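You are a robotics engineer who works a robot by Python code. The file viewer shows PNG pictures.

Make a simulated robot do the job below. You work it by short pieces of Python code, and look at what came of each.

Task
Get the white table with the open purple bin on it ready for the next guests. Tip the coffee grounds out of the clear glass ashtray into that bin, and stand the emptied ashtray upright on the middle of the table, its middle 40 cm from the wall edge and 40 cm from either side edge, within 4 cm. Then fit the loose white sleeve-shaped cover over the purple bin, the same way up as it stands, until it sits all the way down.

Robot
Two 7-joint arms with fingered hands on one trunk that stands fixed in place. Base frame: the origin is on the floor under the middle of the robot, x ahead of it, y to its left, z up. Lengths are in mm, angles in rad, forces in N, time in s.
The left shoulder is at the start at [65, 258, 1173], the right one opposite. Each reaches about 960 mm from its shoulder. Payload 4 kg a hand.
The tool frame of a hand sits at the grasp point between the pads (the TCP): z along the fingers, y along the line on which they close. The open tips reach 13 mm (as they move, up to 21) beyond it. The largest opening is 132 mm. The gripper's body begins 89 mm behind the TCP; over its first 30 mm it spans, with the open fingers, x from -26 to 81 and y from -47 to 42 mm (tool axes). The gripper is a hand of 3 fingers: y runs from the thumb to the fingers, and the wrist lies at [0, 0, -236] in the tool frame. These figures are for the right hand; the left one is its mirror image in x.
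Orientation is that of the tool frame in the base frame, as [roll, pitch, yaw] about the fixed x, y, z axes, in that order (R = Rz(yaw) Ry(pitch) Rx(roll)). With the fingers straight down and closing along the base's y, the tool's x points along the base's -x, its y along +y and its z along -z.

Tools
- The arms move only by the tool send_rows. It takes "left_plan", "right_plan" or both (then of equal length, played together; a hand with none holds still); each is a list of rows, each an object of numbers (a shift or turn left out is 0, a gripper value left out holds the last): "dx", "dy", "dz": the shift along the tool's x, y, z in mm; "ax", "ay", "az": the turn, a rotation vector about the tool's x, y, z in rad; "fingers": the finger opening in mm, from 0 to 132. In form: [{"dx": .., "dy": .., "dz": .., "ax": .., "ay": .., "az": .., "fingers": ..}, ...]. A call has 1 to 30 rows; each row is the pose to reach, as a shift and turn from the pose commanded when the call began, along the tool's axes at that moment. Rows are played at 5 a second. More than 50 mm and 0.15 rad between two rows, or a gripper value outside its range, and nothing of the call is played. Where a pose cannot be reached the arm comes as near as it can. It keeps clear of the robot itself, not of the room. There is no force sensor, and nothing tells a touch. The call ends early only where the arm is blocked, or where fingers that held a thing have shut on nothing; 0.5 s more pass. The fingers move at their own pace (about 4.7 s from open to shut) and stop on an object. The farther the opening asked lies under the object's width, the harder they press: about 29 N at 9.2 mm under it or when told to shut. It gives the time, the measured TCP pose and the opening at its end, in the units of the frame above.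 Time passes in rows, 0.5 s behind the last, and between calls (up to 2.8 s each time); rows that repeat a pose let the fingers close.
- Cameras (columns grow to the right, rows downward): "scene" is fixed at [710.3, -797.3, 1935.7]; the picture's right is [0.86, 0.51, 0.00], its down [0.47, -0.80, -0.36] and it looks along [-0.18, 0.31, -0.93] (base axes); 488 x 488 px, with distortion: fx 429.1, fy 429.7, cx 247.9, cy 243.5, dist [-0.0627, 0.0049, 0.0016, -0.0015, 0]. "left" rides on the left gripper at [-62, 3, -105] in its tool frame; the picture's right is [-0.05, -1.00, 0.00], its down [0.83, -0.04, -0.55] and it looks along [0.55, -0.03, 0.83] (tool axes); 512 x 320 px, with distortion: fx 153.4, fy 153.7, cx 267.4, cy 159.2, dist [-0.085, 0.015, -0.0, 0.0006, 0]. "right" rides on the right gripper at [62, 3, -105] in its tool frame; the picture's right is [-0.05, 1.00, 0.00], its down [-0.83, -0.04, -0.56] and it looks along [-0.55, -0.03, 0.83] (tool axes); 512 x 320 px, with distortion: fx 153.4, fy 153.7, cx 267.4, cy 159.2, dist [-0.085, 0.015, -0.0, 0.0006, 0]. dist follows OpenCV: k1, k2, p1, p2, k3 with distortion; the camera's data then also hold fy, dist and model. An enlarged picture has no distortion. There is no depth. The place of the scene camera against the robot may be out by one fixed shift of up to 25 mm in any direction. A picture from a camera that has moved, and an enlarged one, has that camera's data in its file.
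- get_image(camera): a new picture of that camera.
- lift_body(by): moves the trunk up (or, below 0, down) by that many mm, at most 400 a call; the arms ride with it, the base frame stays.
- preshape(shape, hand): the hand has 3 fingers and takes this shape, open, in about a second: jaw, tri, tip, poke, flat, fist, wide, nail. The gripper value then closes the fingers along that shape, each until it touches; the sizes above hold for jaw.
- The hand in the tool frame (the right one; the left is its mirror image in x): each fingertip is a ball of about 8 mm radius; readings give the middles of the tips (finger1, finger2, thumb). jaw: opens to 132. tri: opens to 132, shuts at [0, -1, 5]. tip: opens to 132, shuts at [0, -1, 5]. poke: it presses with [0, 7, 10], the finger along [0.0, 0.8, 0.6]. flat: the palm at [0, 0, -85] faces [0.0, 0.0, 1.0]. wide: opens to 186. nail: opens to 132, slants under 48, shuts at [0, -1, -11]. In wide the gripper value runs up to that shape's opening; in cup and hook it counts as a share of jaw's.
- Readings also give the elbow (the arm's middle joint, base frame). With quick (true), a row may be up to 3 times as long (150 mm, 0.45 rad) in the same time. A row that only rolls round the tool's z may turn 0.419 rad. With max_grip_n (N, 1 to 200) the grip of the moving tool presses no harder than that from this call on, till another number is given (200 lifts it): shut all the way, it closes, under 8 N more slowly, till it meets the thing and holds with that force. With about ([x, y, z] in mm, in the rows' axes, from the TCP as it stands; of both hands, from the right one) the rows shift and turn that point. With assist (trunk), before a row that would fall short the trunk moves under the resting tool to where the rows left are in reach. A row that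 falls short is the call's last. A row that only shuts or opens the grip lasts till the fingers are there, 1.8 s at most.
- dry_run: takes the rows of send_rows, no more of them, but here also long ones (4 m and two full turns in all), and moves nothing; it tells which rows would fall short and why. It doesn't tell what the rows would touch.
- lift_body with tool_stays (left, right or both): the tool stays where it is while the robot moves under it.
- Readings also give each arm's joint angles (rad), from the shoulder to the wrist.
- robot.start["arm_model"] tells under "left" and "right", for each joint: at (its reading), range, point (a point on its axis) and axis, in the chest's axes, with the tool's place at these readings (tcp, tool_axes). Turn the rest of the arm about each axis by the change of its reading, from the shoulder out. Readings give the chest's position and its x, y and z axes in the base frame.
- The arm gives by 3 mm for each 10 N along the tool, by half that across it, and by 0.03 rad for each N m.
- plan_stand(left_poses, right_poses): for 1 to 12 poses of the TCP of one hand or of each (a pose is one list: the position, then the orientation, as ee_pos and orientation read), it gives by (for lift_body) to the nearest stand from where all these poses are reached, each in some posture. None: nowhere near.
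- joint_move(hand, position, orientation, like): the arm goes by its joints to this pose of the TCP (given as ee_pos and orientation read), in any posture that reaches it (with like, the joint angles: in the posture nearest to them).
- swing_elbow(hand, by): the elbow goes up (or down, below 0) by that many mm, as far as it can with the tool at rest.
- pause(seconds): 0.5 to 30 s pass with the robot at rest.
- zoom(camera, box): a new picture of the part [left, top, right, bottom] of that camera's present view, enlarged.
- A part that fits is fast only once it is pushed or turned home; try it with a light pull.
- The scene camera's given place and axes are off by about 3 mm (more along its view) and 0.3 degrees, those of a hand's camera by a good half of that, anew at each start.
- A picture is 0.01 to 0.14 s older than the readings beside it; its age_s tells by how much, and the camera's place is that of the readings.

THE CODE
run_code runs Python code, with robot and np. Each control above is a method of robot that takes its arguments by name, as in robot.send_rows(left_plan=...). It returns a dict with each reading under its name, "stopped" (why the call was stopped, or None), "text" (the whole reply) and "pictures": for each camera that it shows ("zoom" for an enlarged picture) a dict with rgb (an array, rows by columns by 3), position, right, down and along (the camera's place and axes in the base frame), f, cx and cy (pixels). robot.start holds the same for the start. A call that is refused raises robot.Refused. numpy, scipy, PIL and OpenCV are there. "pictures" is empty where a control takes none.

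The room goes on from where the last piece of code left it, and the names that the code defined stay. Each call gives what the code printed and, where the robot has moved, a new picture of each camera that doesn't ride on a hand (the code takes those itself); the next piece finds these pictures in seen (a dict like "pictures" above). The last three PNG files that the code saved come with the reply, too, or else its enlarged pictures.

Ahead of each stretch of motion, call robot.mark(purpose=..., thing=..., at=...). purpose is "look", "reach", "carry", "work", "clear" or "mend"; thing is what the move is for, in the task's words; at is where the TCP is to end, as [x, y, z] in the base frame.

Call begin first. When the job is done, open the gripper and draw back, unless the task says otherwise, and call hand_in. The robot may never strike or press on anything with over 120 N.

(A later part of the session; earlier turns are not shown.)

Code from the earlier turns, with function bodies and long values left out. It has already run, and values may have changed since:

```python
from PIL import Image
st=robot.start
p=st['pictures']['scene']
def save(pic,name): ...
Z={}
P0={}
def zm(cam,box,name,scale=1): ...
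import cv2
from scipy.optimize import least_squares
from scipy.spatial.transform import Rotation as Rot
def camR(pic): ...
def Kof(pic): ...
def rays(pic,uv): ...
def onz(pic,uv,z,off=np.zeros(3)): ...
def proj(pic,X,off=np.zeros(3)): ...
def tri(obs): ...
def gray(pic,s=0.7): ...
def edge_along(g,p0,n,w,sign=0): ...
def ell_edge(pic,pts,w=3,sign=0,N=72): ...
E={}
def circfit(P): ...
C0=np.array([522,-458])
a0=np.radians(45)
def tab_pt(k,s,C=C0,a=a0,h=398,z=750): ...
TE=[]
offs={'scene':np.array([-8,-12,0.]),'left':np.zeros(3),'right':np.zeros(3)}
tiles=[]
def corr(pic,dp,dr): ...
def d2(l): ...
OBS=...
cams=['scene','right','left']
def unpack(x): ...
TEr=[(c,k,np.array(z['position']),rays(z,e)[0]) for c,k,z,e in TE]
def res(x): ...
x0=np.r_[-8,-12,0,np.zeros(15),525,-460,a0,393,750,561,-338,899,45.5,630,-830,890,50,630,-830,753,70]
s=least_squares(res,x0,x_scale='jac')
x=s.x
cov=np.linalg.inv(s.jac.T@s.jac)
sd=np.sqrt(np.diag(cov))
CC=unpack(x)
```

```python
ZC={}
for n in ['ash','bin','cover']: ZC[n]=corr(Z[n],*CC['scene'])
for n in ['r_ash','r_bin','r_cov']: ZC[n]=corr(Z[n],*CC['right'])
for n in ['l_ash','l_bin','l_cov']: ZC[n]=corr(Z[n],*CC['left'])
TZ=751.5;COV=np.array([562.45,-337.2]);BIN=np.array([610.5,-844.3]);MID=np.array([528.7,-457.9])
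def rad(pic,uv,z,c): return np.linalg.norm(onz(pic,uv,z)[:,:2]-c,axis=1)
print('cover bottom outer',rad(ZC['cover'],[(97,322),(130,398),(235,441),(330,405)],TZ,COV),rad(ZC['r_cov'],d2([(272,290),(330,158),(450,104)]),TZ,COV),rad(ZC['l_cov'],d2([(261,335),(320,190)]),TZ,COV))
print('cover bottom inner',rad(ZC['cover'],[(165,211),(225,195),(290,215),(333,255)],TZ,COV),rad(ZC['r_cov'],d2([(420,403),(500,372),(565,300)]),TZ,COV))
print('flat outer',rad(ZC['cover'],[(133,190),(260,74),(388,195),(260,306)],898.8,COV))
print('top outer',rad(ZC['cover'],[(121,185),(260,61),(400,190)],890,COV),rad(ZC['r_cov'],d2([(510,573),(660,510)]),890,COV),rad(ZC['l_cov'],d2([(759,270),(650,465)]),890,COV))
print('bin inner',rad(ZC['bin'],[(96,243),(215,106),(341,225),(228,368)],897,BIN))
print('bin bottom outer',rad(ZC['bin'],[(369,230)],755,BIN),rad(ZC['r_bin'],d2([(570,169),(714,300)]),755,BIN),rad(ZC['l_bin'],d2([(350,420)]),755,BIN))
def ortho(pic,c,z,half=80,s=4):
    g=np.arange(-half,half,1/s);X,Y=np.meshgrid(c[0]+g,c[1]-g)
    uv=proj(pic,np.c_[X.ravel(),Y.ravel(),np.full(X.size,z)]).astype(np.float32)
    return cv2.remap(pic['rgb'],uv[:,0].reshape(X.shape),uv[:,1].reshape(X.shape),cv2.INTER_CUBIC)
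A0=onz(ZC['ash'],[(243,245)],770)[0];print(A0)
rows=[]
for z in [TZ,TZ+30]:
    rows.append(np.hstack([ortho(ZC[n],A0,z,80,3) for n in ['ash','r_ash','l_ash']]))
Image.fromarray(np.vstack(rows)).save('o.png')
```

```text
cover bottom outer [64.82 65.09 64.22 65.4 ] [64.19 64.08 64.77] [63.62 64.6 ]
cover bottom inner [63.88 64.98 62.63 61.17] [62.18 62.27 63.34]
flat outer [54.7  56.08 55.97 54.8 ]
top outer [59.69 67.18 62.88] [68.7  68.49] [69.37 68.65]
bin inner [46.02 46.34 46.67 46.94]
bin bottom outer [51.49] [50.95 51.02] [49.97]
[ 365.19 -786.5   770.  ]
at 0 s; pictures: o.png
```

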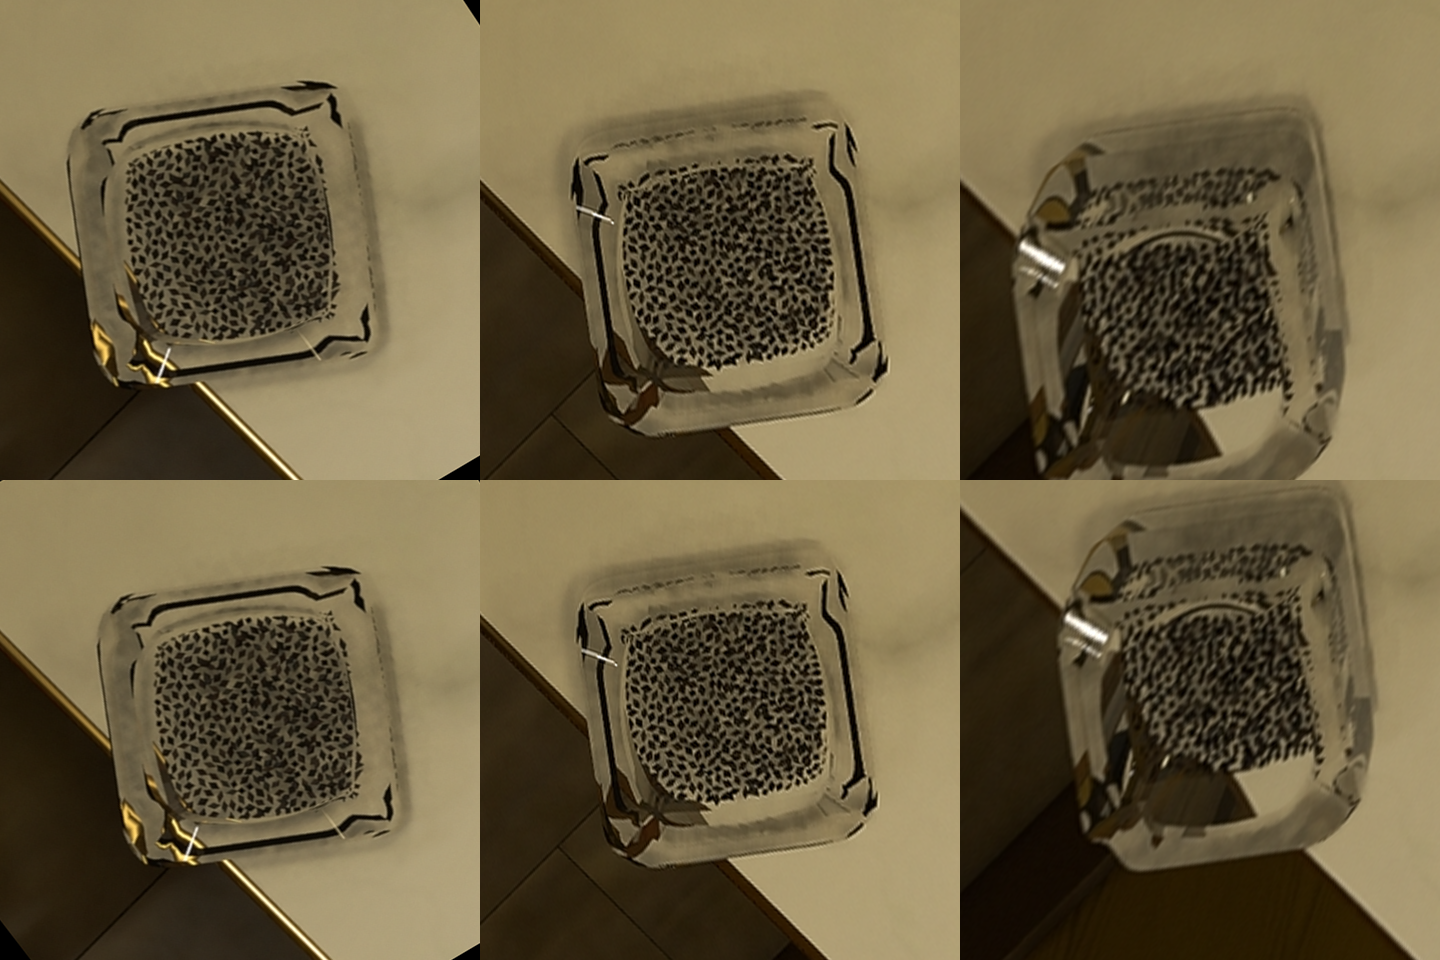

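```python
PC={c:corr(P0[c],*CC[c]) for c in cams}
nw=np.array([np.cos(np.radians(-44.8)),np.sin(np.radians(-44.8))])
print('wall dist from mid',(onz(PC['scene'],np.array([(900,1318),(1440,1152),(500,1440)])/3,0)[:,:2]-MID)@nw,'bin',(BIN-MID)@nw)
def Rof(o): return Rot.from_euler('xyz',o).as_matrix()
Rr=Rof(st['right_orientation']);Pr=np.array(st['right_ee_pos'])
def tool_on_x(pic,uv,xv,P,R):
    v=rays(pic,uv)@R;o=(np.array(pic['position'])-P)@R
    return o+v*((xv-o[0])/v[:,0])[:,None]
print('thumb joints',tool_on_x(P0['right'],np.array([(505,467),(483,552),(435,790),(632,790)])/3,10,Pr,Rr))
print('finger joints',tool_on_x(P0['right'],np.array([(1118,397),(1155,478),(985,770),(1195,770)])/3,22,Pr,Rr))
zm('scene',[245,255,395,405],'s_pl',2)
zm('right',[200,135,300,235],'r_pl',2)
zm('scene',[120,110,240,230],'s_hand',2)
```

```text
wall dist from mid [538.83 538.83 549.13] bin 330.3135449786203
thumb joints [[ 10.   -67.09 -18.55]
 [ 10.   -54.99 -47.35]
 [ 10.   -38.25 -85.49]
 [ 10.   -16.25 -84.76]]
finger joints [[ 22.    64.59 -22.52]
 [ 22.    54.06 -50.48]
 [ 22.    16.33 -88.44]
 [ 22.    32.71 -89.64]]
s_pl (488, 488, 3) 1372.7 9.2 -36.4
r_pl (320, 512, 3) 475.4 312.9 76.2
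s_hand (488, 488, 3) 1722.3 519.0 542.0
at 0 s; pictures: s_pl.png, r_pl.png, s_hand.png
```

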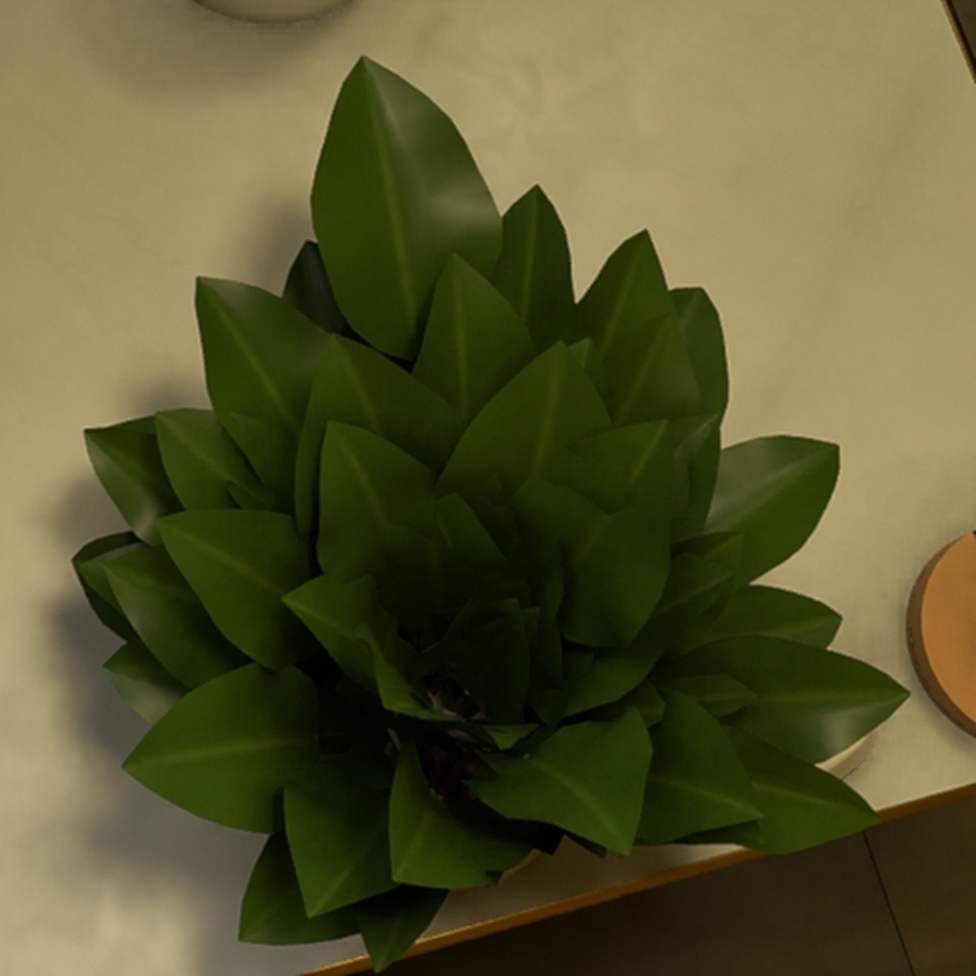

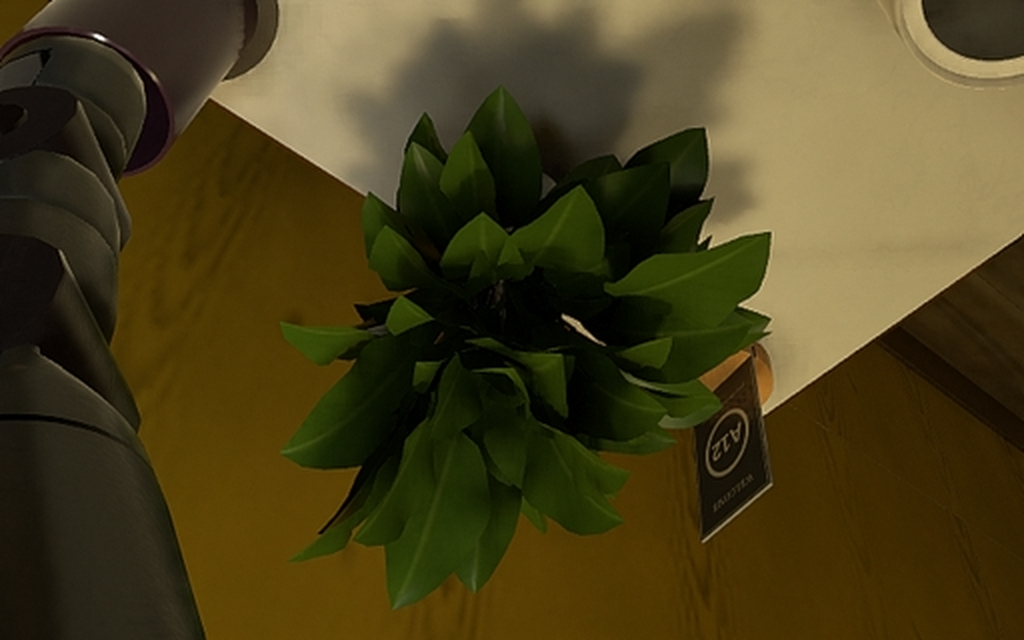

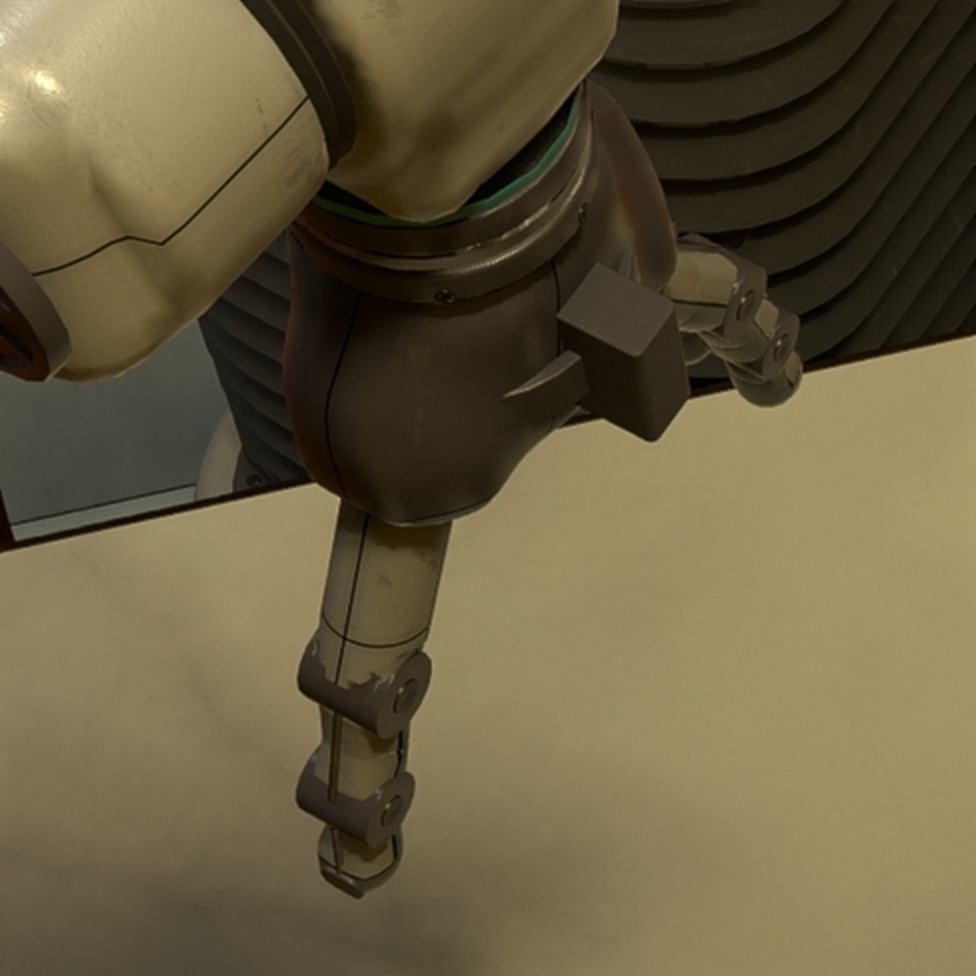

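```python
sp=corr(Z['s_pl'],*CC['scene']);rp=corr(Z['r_pl'],*CC['right'])
LEAF=[]
for a,b in [((363,56),(771,233)),((197,277),(580,186)),((85,430),(501,87)),((157,413),(468,131)),((157,520),(483,213)),((73,557),(424,113)),((104,567),(412,143)),((104,667),(369,193)),((122,767),(281,323)),((283,598),(400,297)),((310,917),(281,453)),((308,240),(705,128))]:
    X,e=tri([(sp,d2([a])),(rp,d2([b]))]);print(X,np.round(e,1));LEAF.append(X)
AM=st['arm_model']['right']
q0=np.array(AM['at']);RNG=np.array(AM['range']);PT=np.array(AM['point']);AX=np.array(AM['axis']);AX/=np.linalg.norm(AX,axis=1,keepdims=True)
CH=[np.array(st['chest position']),np.array(st['chest axes']).T]
def fk(q,ch=None):
    ch=ch or CH
    R=ch[1].copy();t=ch[0].copy();pts=[]
    for i in range(7):
        pts.append(R@PT[i]+t)
        Ri=Rot.from_rotvec(AX[i]*(q[i]-q0[i])).as_matrix()
        t=t+R@(PT[i]-Ri@PT[i]);R=R@Ri
    return R@np.array(AM['tcp'])+t,R@np.array(AM['tool_axes']).T,np.array(pts)
print(fk(q0)[0],fk(q0)[2][3])
def ik(P,R,qi,w=1.0,ch=None):
    mid=RNG.mean(1);hw=(RNG[:,1]-RNG[:,0])/2
    def f(q):
        p_,R_,_=fk(q,ch)
        return np.r_[p_-P,300*Rot.from_matrix(R.T@R_).as_rotvec(),w*(q-qi),0.7*((q-mid)/hw)**4]
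    s=least_squares(f,np.clip(qi,RNG[:,0]+1e-3,RNG[:,1]-1e-3),bounds=(RNG[:,0],RNG[:,1]))
    return s.x,np.linalg.norm(s.fun[:6])
UP=np.array([0,0,1.])
def hv(az): a=np.radians(az);return np.array([np.cos(a),np.sin(a),0])
def Rg(az,al):
    f=hv(az);al=np.radians(al);z=np.sin(al)*f-np.cos(al)*UP;x=np.cos(al)*f+np.sin(al)*UP
    return np.c_[x,np.cross(z,x),z]
def rpy(R): return Rot.from_matrix(R).as_euler('xyz')
def Rtilt(Daz,th): return Rot.from_rotvec(hv(Daz+90)*np.radians(th)).as_matrix()
AL=38
def pour_pose(Daz,th,lip,al=AL):
    T=Rtilt(Daz,th); return np.array(lip)-T@(55*hv(Daz)+5*UP+7*hv(Daz+45)),T@Rg(Daz+45,al)
keys=[(np.array([368,-779,779.]),Rg(-81.7,AL)),(np.array([400,-779,930.]),Rg(-75,AL))]
keys+=[pour_pose(d,t,[610,-844,z]) for d,t,z in [(-105,0,950),(-125,25,935),(-150,50,920),(-165,75,915),(-170,100,915),(-170,125,915),(-170,150,915)]]
def chain(keys,q,P,R,pr=True):
    for P1,R1 in keys:
        rv=Rot.from_matrix(R.T@R1).as_rotvec()
        for s_ in np.linspace(0,1,7)[1:]:
            q,e=ik(P+(P1-P)*s_,R@Rot.from_rotvec(rv*s_).as_matrix(),q)
        P,R=P1,R1;pts=fk(q)[2]
        if pr: print(P.round(),q,round(e,1),'elb',pts[3].round(),'wr',pts[5].round(),round(np.linalg.norm(pts[5]-pts[1])))
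    return q
chain(keys,q0,Pr,Rr)
print(robot.plan_stand(right_poses=[list(P)+list(rpy(R)) for P,R in keys])['text'])
```

```text
[ 650.84 -469.35  985.8 ] [0.2 0.2]
[ 637.02 -564.39  957.91] [0.1 0.1]
[ 624.28 -615.29  870.66] [2.3 2.3]
[ 638.96 -617.1   909.72] [13.7 13.7]
[ 670.53 -632.85  925.59] [10.2 10.2]
[ 642.85 -661.69  867.98] [0.7 0.7]
[ 653.93 -664.39  886.64] [4. 4.]
[ 674.58 -694.23  903.13] [0.1 0.1]
[ 698.03 -727.83  985.69] [0.1 0.1]
[ 711.72 -659.92  962.43] [12.1 12.1]
[ 771.52 -739.14 1010.87] [0.2 0.2]
[ 662.94 -499.03  862.51] [6. 6.]
[ 408.48 -526.03 1254.63] [  50.87 -529.67 1376.89]
[ 368. -779.  779.] [ 0.16  1.81 -0.71  1.57 -2.14  0.84  0.25] 0.0 elb [  89. -591. 1234.] wr [ 347. -635.  965.] 516
[ 400. -779.  930.] [ 0.33  2.1  -0.74  1.65 -1.8   0.82 -0.09] 0.0 elb [  63. -561. 1326.] wr [ 362. -638. 1116.] 487
[ 621. -785.  945.] [-0.69  2.08  0.26  0.99 -1.46  0.77 -0.62] 0.0 elb [ 215. -549. 1262.] wr [ 548. -659. 1131.] 630
[ 638. -795.  956.] [-0.91  2.11  0.35  0.65 -0.84  0.89 -0.67] 0.0 elb [ 241. -542. 1234.] wr [ 562. -724. 1168.] 683
[ 644. -819.  963.] [-0.88  2.06  0.19  0.66 -0.41  0.75 -0.41] 0.0 elb [ 223. -553. 1229.] wr [ 526. -768. 1161.] 689
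[ 628. -834.  972.] [-0.53  1.8   0.07  0.98 -0.39  0.36 -0.29] 0.0 elb [ 140. -587. 1214.] wr [ 454. -774. 1119.] 649
[ 604. -840.  975.] [-0.19  1.29  0.21  1.14 -0.45  0.19 -0.6 ] 0.0 elb [  63. -585. 1080.] wr [ 388. -774. 1044.] 623
[ 579. -844.  967.] [ 0.16  0.79  0.45  1.04 -0.42  0.44 -1.06] 0.0 elb [  91. -509.  944.] wr [ 353. -780.  944.] 639
[ 560. -848.  949.] [ 0.45  0.62  0.55  0.72 -0.23  0.87 -1.34] 0.0 elb [ 166. -467.  924.] wr [ 363. -778.  839.] 687
by: -200.0
at 0 s; pictures: scene
```

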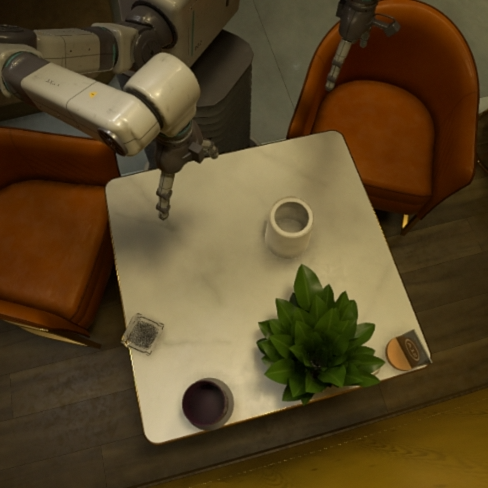

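```python
for P,R in keys:
    print(P.round(),robot.plan_stand(right_poses=[list(P)+list(rpy(R))])['text'])
CMD=[Pr.copy(),Rr.copy()]
def mkrows(poses,fing=None,base=None):
    P,R=base or CMD;rows=[]
    for i,(P1,R1) in enumerate(poses):
        d=R.T@(P1-P);a=Rot.from_matrix(R.T@R1).as_rotvec()
        r=dict(dx=float(d[0]),dy=float(d[1]),dz=float(d[2]),ax=float(a[0]),ay=float(a[1]),az=float(a[2]))
        if fing is not None:
            fv=fing[i] if hasattr(fing,'__len__') else fing
            if fv is not None: r['fingers']=float(fv)
        rows.append(r)
    return rows
r=robot.dry_run(right_plan=mkrows(keys));print(r.keys());print(r['text'])
```

```text
[ 368. -779.  779.] by: 0.0
[ 400. -779.  930.] by: 0.0
[ 621. -785.  945.] by: -200.0
[ 638. -795.  956.] by: -100.0
[ 644. -819.  963.] by: -100.0
[ 628. -834.  972.] by: -100.0
[ 604. -840.  975.] by: -100.0
[ 579. -844.  967.] by: -100.0
[ 560. -848.  949.] by: -200.0
dict_keys(['stopped', 'text', 'every row is in reach', 'right fingertips at the last pose, as now bent (base frame)', 'pictures'])
every row is in reach
right fingertips at the last pose, as now bent (base frame): [[603.0, -796.0, 919.0], [596.0, -784.0, 938.0], [527.0, -909.0, 981.0]]
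at 0 s; pictures: scene
```

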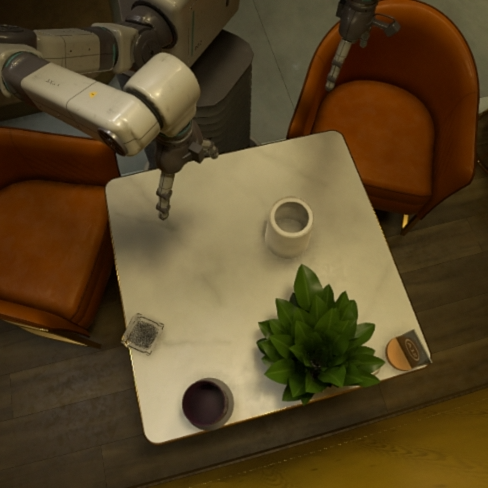

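```python
keys2=[pour_pose(-160,80,[580,-820,960]),(np.array([510,-660,930.]),Rg(-20,AL)),(np.array([522,-472,779.]),Rg(45,AL)),(np.array([480,-420,900.]),Rg(45,60)),(np.array([555,-344,860.]),Rg(45,65)),(np.array([520,-500,1030.]),Rg(10,65)),(np.array([520,-720,1040.]),Rg(-30,65)),(np.array([603,-837,1040.]),Rg(-40,65)),(np.array([603,-837,860.]),Rg(-40,65))]
chain(keys+keys2,q0,Pr,Rr)
print(robot.dry_run(right_plan=mkrows(keys[:2]+keys2[1:]))['text'])
print(robot.dry_run(right_plan=mkrows(keys+keys2[:5]))['text'])
```

```text
[ 368. -779.  779.] [ 0.16  1.81 -0.71  1.57 -2.14  0.84  0.25] 0.0 elb [  89. -591. 1234.] wr [ 347. -635.  965.] 516
[ 400. -779.  930.] [ 0.33  2.1  -0.74  1.65 -1.8   0.82 -0.09] 0.0 elb [  63. -561. 1326.] wr [ 362. -638. 1116.] 487
[ 621. -785.  945.] [-0.69  2.08  0.26  0.99 -1.46  0.77 -0.62] 0.0 elb [ 215. -549. 1262.] wr [ 548. -659. 1131.] 630
[ 638. -795.  956.] [-0.91  2.11  0.35  0.65 -0.84  0.89 -0.67] 0.0 elb [ 241. -542. 1234.] wr [ 562. -724. 1168.] 683
[ 644. -819.  963.] [-0.88  2.06  0.19  0.66 -0.41  0.75 -0.41] 0.0 elb [ 223. -553. 1229.] wr [ 526. -768. 1161.] 689
[ 628. -834.  972.] [-0.53  1.8   0.07  0.98 -0.39  0.36 -0.29] 0.0 elb [ 140. -587. 1214.] wr [ 454. -774. 1119.] 649
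[ 604. -840.  975.] [-0.19  1.29  0.21  1.14 -0.45  0.19 -0.6 ] 0.0 elb [  63. -585. 1080.] wr [ 388. -774. 1044.] 623
[ 579. -844.  967.] [ 0.16  0.79  0.45  1.04 -0.42  0.44 -1.06] 0.0 elb [  91. -509.  944.] wr [ 353. -780.  944.] 639
[ 560. -848.  949.] [ 0.45  0.62  0.55  0.72 -0.23  0.87 -1.34] 0.0 elb [ 166. -467.  924.] wr [ 363. -778.  839.] 687
[ 593. -810. 1018.] [-0.55  1.45  0.71  1.09 -1.16  0.64 -0.04] 0.0 elb [  70. -597. 1143.] wr [ 402. -770. 1152.] 614
[ 510. -660.  930.] [-0.6   1.17  0.91  1.72 -1.96  1.06 -1.37] 0.0 elb [   2. -579. 1080.] wr [ 373. -610. 1116.] 473
[ 522. -472.  779.] [-0.11  1.03  0.18  1.52 -1.5   1.07 -2.69] 0.0 elb [  48. -550. 1000.] wr [ 419. -575.  965.] 520
[ 480. -420.  900.] [-0.3   0.71  0.59  1.83 -1.38  1.18 -2.74] 0.0 elb [ -23. -491.  941.] wr [ 335. -565. 1018.] 438
[ 555. -344.  860.] [-0.04  0.59  0.3   1.73 -1.52  1.06 -2.75] 0.0 elb [  38. -454.  896.] wr [ 404. -496.  960.] 466
[ 520. -500. 1030.] [-0.24  0.71  0.84  2.05 -1.79  1.02 -1.99] 0.0 elb [ -12. -497.  943.] wr [ 309. -537. 1130.] 374
[ 520. -720. 1040.] [-0.19  0.84  0.94  1.85 -2.36  0.99 -1.42] 0.0 elb [  10. -527.  972.] wr [ 334. -613. 1140.] 448
[ 603. -837. 1040.] [ 0.04  1.3   0.45  1.31 -2.35  0.73 -1.1 ] 0.0 elb [  83. -588. 1094.] wr [ 439. -699. 1140.] 580
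[ 603. -837.  860.] [ 0.15  1.12  0.17  1.15 -2.58  0.45 -0.97] 0.0 elb [  94. -564. 1028.] wr [ 439. -699.  960.] 617
every row is in reach
right fingertips at the last pose, as now bent (base frame): [[562.0, -900.0, 872.0], [554.0, -894.0, 850.0], [654.0, -782.0, 861.0]]
every row is in reach
right fingertips at the last pose, as now bent (base frame): [[614.0, -390.0, 871.0], [607.0, -397.0, 849.0], [505.0, -289.0, 859.0]]
at 0 s; pictures: scene
```

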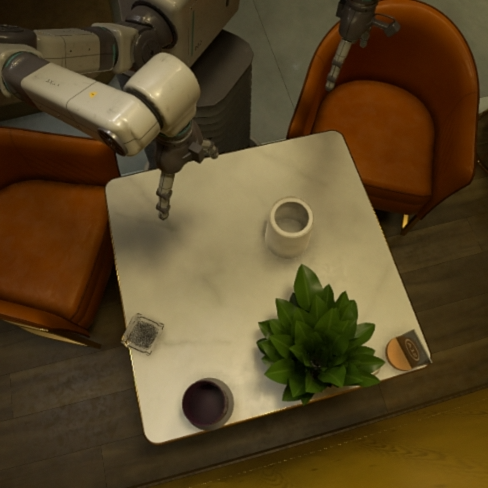

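```python
from scipy.interpolate import PchipInterpolator, CubicSpline
def sample(fun,vmax=42,wmax=0.135,ramp=(2,3),N=400):
    S=np.linspace(0,1,N);ps=[fun(s) for s in S]
    vm=vmax if callable(vmax) else (lambda s:vmax); wm=wmax if callable(wmax) else (lambda s:wmax)
    c=[0]
    for i in range(1,N):
        c.append(c[-1]+1e-9+max(np.linalg.norm(ps[i][0]-ps[i-1][0])/vm(S[i]),Rot.from_matrix(ps[i-1][1].T@ps[i][1]).magnitude()/wm(S[i])))
    c=np.array(c);n=1
    while True:
        w=np.array([min(1,(i+1)/(ramp[0]+1),(n-i)/(ramp[1]+1)) for i in range(n)])
        if w.sum()>=c[-1]: break
        n+=1
    ss=np.interp(np.cumsum(w)/w.sum()*c[-1],c,S)
    return [fun(s) for s in ss],ss
LAST={}
def go(poses,fing=None,**kw):
    r=robot.send_rows(right_plan=mkrows(poses,fing),**kw)
    LAST['r']=r;P=np.array(r['right_ee_pos']);R=Rof(r['right_orientation']);LAST['P'],LAST['R']=P,R
    if r['stopped'] is None: CMD[0],CMD[1]=poses[-1][0].copy(),poses[-1][1].copy()
    print(r['text']);print('err',P-poses[-1][0],Rot.from_matrix(R@poses[-1][1].T).as_rotvec()*1000)
    return r
AL=35;ASH=np.array([368,-786.2]);AZ=-81.7
RG=Rg(AZ,AL);PG=np.r_[ASH,TZ+18]-11*RG[:,2]
Ppre=PG-75*RG[:,2]
def bez(pts,s):
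    pts=[np.array(x,float) for x in pts]
    while len(pts)>1: pts=[a+(b-a)*s for a,b in zip(pts[:-1],pts[1:])]
    return pts[0]
def slerp(Ra,Rb,s): return Ra@Rot.from_rotvec(Rot.from_matrix(Ra.T@Rb).as_rotvec()*s).as_matrix()
Pa,Ra=CMD
poses,ss=sample(lambda s:(bez([Pa,Ppre-220*RG[:,2],Ppre],s),slerp(Ra,RG,s)))
print(len(poses),Ppre);d=robot.dry_run(right_plan=mkrows(poses));print(d['text'])
if 'every row is in reach' in d['text']:
    robot.mark(purpose='reach',thing='clear glass ashtray',at=[float(v) for v in PG])
    r=go(poses,116)
    H1=robot.get_image(camera='right')['pictures']['right'];S1=(LAST['P'],LAST['R'],r)
    Image.fromarray(H1['rgb']).resize((1536,960),Image.LANCZOS).save('h1.png')
```

```text
16 [ 360.88 -737.39  839.95]
every row is in reach
right fingertips at the last pose, as now bent (base frame): [[289.0, -761.0, 845.0], [286.0, -741.0, 831.0], [435.0, -729.0, 839.0]]
clock: 4.4
left_ee_pos: [531.6, -98.4, 1224.1]
left_orientation: [3.139, -0.002, -3.141]
left_opening: 131.9
left_shape: jaw
left_fingertips: [[-11.5, 74.2, 5.2], [11.8, 74.0, 4.9], [-0.2, -75.0, 4.2]]
left_joint angles: [2.08, -0.028, -1.189, 1.26, 1.81, -2.012, 2.981]
left_elbow: [382.5, 218.8, 1296.6]
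right_ee_pos: [360.9, -737.6, 842.0]
right_orientation: [-3.141, -0.612, -1.432]
right_opening: 115.1
right_shape: jaw
right_fingertips: [[12.4, 65.4, 5.4], [-11.4, 65.9, 4.9], [-0.4, -66.8, 4.5]]
right_joint angles: [0.459, 1.963, -0.892, 1.775, -2.016, 0.934, 0.194]
right_elbow: [53.3, -580.6, 1280.9]
right joints allow a turn about the tool's z of: [2.793, -3.316]
trunk travel left (down, up): [-208.0, 254.0]
chest position: [29.2, -1.9, 1178.0]
chest axes: [[0.9857, 0.0005, -0.1687], [0.0, 1.0, 0.0027], [0.1687, -0.0027, 0.9857]]
err [ 0.02 -0.21  2.05] [-1.05 -0.64 -5.73]
at 4 s; pictures: scene, h1.png
```

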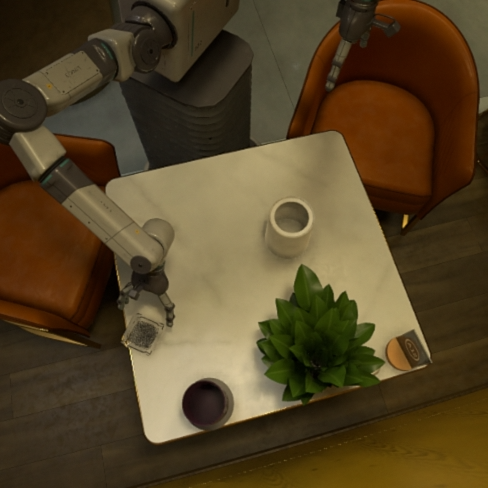

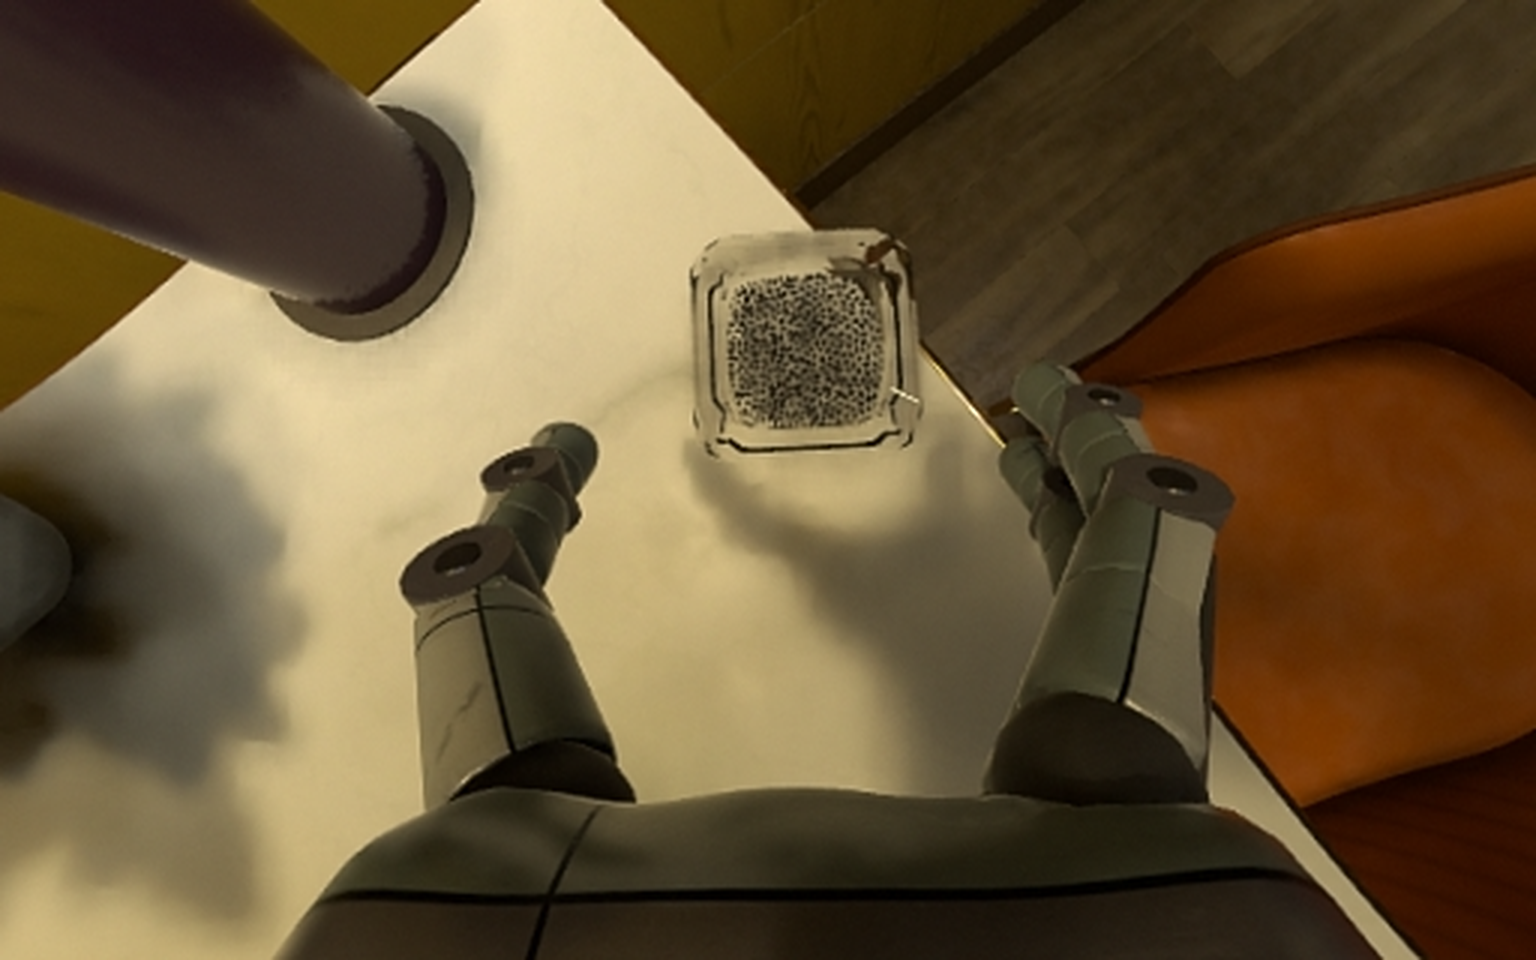

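```python
print('thumb joints',tool_on_x(H1,np.array([(516,468),(459,557)])/3,10,S1[0],S1[1]))
print('finger joints',tool_on_x(H1,np.array([(1103,396),(1172,479)])/3,22,S1[0],S1[1]))
print(H1['position'])
za=zm('right',[220,68,320,160],'h1_ash',3)
zb=zm('right',[80,20,180,125],'h1_bin',2)
g=gray(zb,0.8);pts=[]
for a in range(100,250,10):
    q=proj(zb,np.r_[BIN,755]+65*hv(a))[0];q2=proj(zb,np.r_[BIN,755]+70*hv(a))[0];n=q2-q;L=np.linalg.norm(n)
    pts.append(edge_along(g,q,n/L,L*1.2,1)[0])
E['h1_base']=np.array(pts)
for z in [748,750,752,754]:
    print(z,circfit(onz(zb,pts,z)),rad(zb,pts,z,BIN))
n2=hv(225.22)[:2];n3=hv(-44.78)[:2]
for z in [748,750,752,754]:
    print(z,(onz(H1,np.array([(610,8),(700,108),(790,205),(1220,712),(1400,930)])/3-0.33,z)[:,:2]-MID)@n2,(onz(H1,np.array([(470,10),(380,85),(180,267),(10,403)])/3-0.33,z)[:,:2]-MID)@n3)
Image.fromarray(np.hstack([ortho(za,ASH,z,70,5) for z in [TZ,TZ+28]])).save('o.png')
```

```text
thumb joints [[ 10.   -66.3  -18.95]
 [ 10.   -61.33 -48.69]]
finger joints [[ 22.    62.16 -21.04]
 [ 22.    56.54 -50.9 ]]
[ 356.8 -728.   963.9]
h1_ash (320, 512, 3) 513.8 246.9 317.1
h1_bin (320, 512, 3) 399.2 651.6 411.6
748 (array([ 612.99, -846.5 ]), np.float64(65.50388961467351), np.float64(0.4592489665309104)) [63.07 62.42 61.98 62.6  62.34 62.6  62.94 62.99 63.45 62.81 63.57 64.32 65.   66.02 67.44]
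750 (array([ 610.62, -845.4 ]), np.float64(64.89709119305212), np.float64(0.4549946917135818)) [63.72 63.49 63.4  64.29 64.23 64.59 64.93 64.89 65.15 64.25 64.66 65.   65.24 65.8  66.75]
752 (array([ 608.24, -844.3 ]), np.float64(64.29029277142385), np.float64(0.4507404168962526)) [64.46 64.61 64.86 66.   66.13 66.59 66.92 66.79 66.88 65.72 65.8  65.75 65.57 65.68 66.16]
754 (array([ 605.87, -843.21]), np.float64(63.683494349794), np.float64(0.44648614207895493)) [65.27 65.8  66.36 67.74 68.04 68.58 68.91 68.7  68.62 67.23 67.   66.59 65.99 65.66 65.68]
748 [392.13 390.84 391.25 394.77 395.06] [394.06 395.42 394.92 394.63]
750 [391.4  390.11 390.52 394.01 394.3 ] [391.05 392.39 391.89 391.61]
752 [390.66 389.39 389.8  393.25 393.54] [388.03 389.36 388.86 388.58]
754 [389.93 388.67 389.07 392.49 392.78] [385.01 386.33 385.84 385.56]
at 4 s; pictures: h1_ash.png, h1_bin.png, o.png
```

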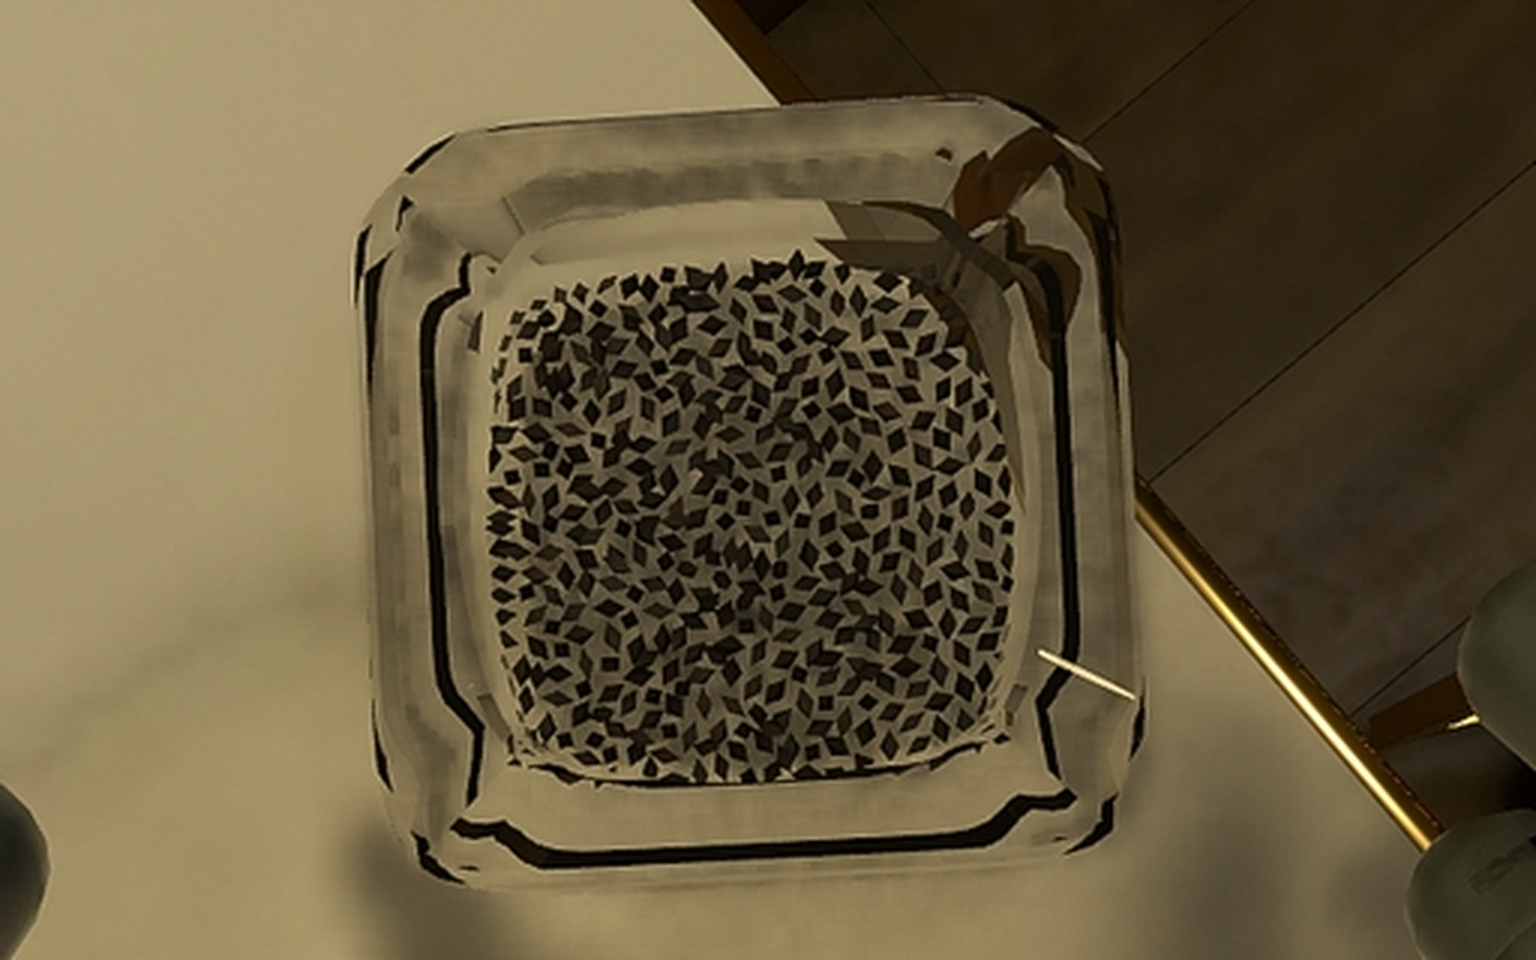

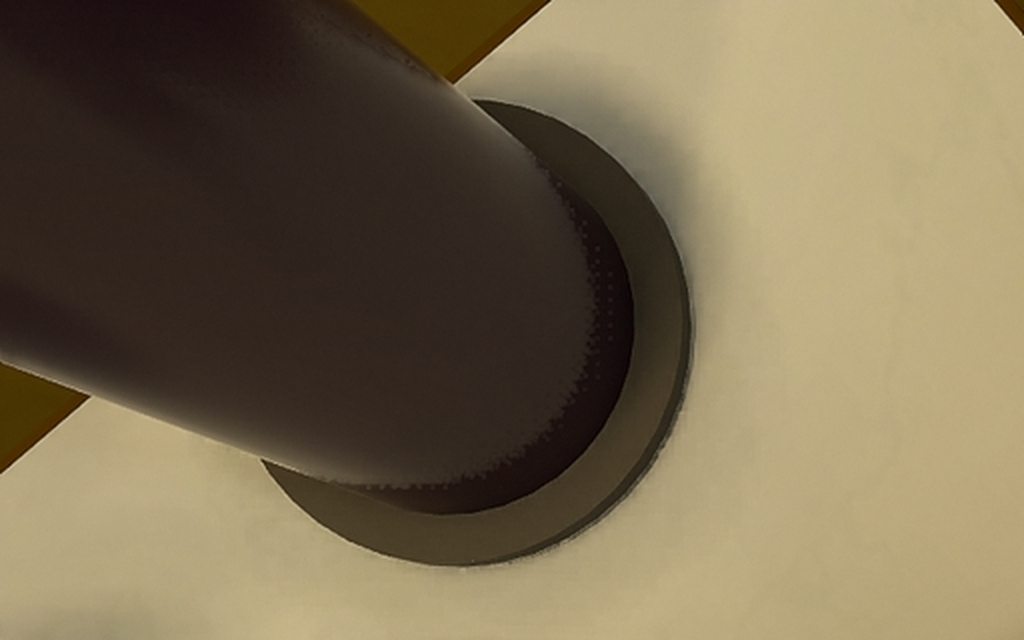

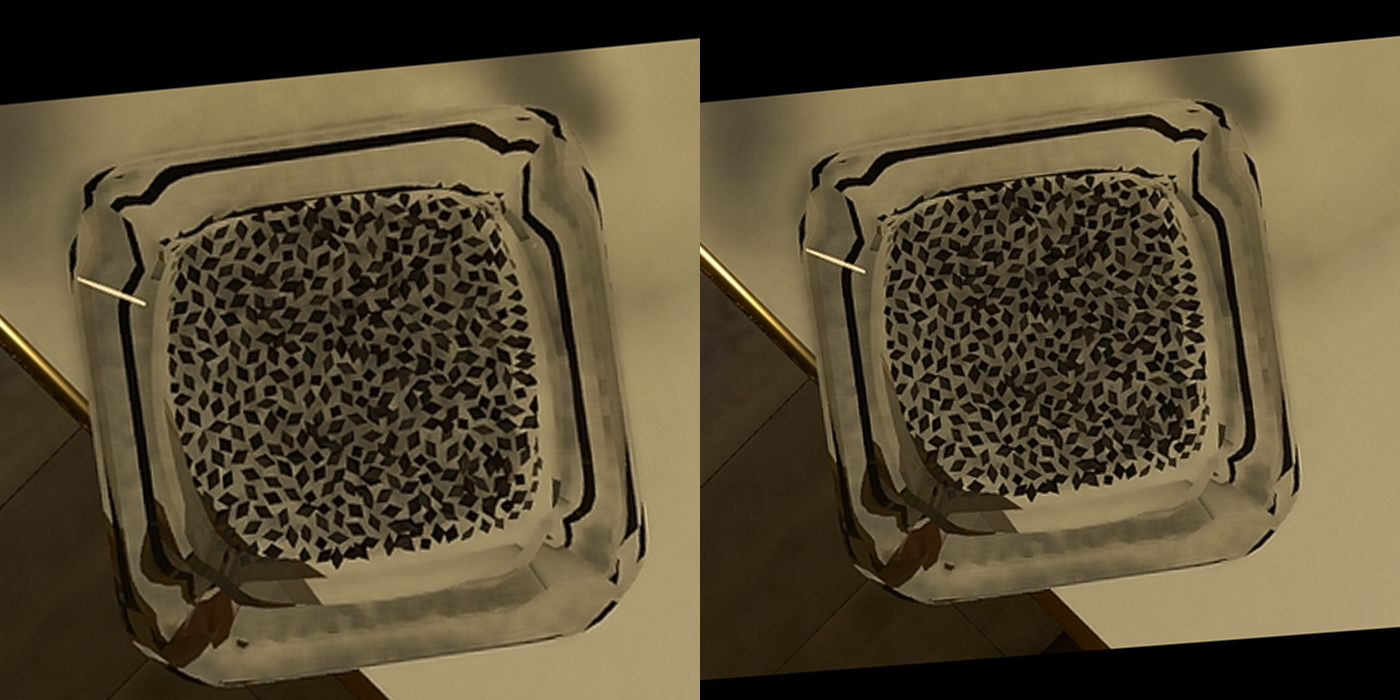

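```python
TZ=750.5;ASH=np.array([367.5,-786.3])
PG=np.r_[ASH,768]-5*RG[:,2]+0.5*RG[:,1]
Pa,Ra=CMD[0].copy(),CMD[1].copy()
poses,ss=sample(lambda s:(Pa+(PG-Pa)*s,RG),vmax=25,ramp=(1,2))
print(len(poses))
r=go(poses,108)
```

```text
5
clock: 5.7
left_ee_pos: [531.7, -98.5, 1224.1]
left_orientation: [3.139, -0.002, -3.141]
left_opening: 131.9
left_shape: jaw
left_fingertips: [[-11.5, 74.2, 5.2], [11.8, 74.0, 4.9], [-0.2, -75.0, 4.2]]
left_joint angles: [2.08, -0.028, -1.189, 1.262, 1.81, -2.012, 2.981]
left_elbow: [378.9, 217.4, 1297.1]
right_ee_pos: [367.6, -784.4, 774.0]
right_orientation: [-3.141, -0.611, -1.433]
right_opening: 106.8
right_shape: jaw
right_fingertips: [[11.6, 62.4, 5.1], [-11.8, 61.8, 4.9], [-0.3, -63.1, 4.6]]
right_joint angles: [0.403, 1.785, -0.906, 1.543, -2.082, 0.845, 0.134]
right_elbow: [75.3, -598.6, 1224.1]
right joints allow a turn about the tool's z of: [2.793, -3.142]
trunk travel left (down, up): [-208.0, 254.0]
chest position: [30.1, -4.7, 1178.6]
chest axes: [[0.9856, 0.0005, -0.1688], [0.0, 1.0, 0.003], [0.1688, -0.003, 0.9856]]
err [ 1.01 -0.87  1.9 ] [-0.07 -0.5  -6.73]
at 6 s; pictures: scene
```

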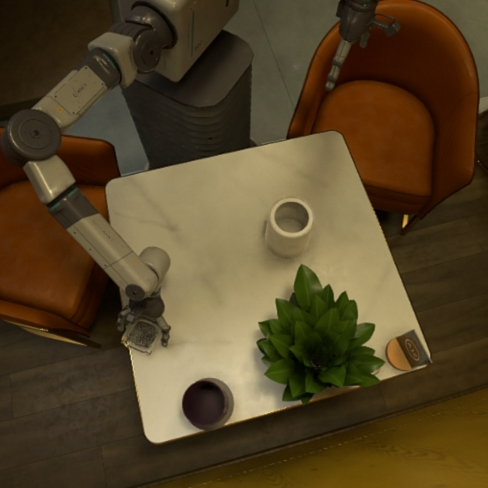

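```python
CMD[0]=CMD[0]+np.array([0.5,-0.5,1.9]);CMD[1]=Rot.from_rotvec([-0.0004,-0.0005,-0.006]).as_matrix()@CMD[1]
def hand(name,cam='right'):
    H=robot.get_image(camera=cam)['pictures'][cam];Z[name]=H
    Image.fromarray(H['rgb']).resize((1280,800),Image.LANCZOS).save(name+'.png');return H
H2=hand('h2')
zm('scene',[103,290,183,370],'s2',2)
zm('left',[397,105,462,170],'l2',2)
```

```text
s2 (488, 488, 3) 2572.6 877.2 -277.9
l2 (320, 512, 3) 671.6 -524.7 266.9
at 6 s; pictures: h2.png, s2.png, l2.png
```

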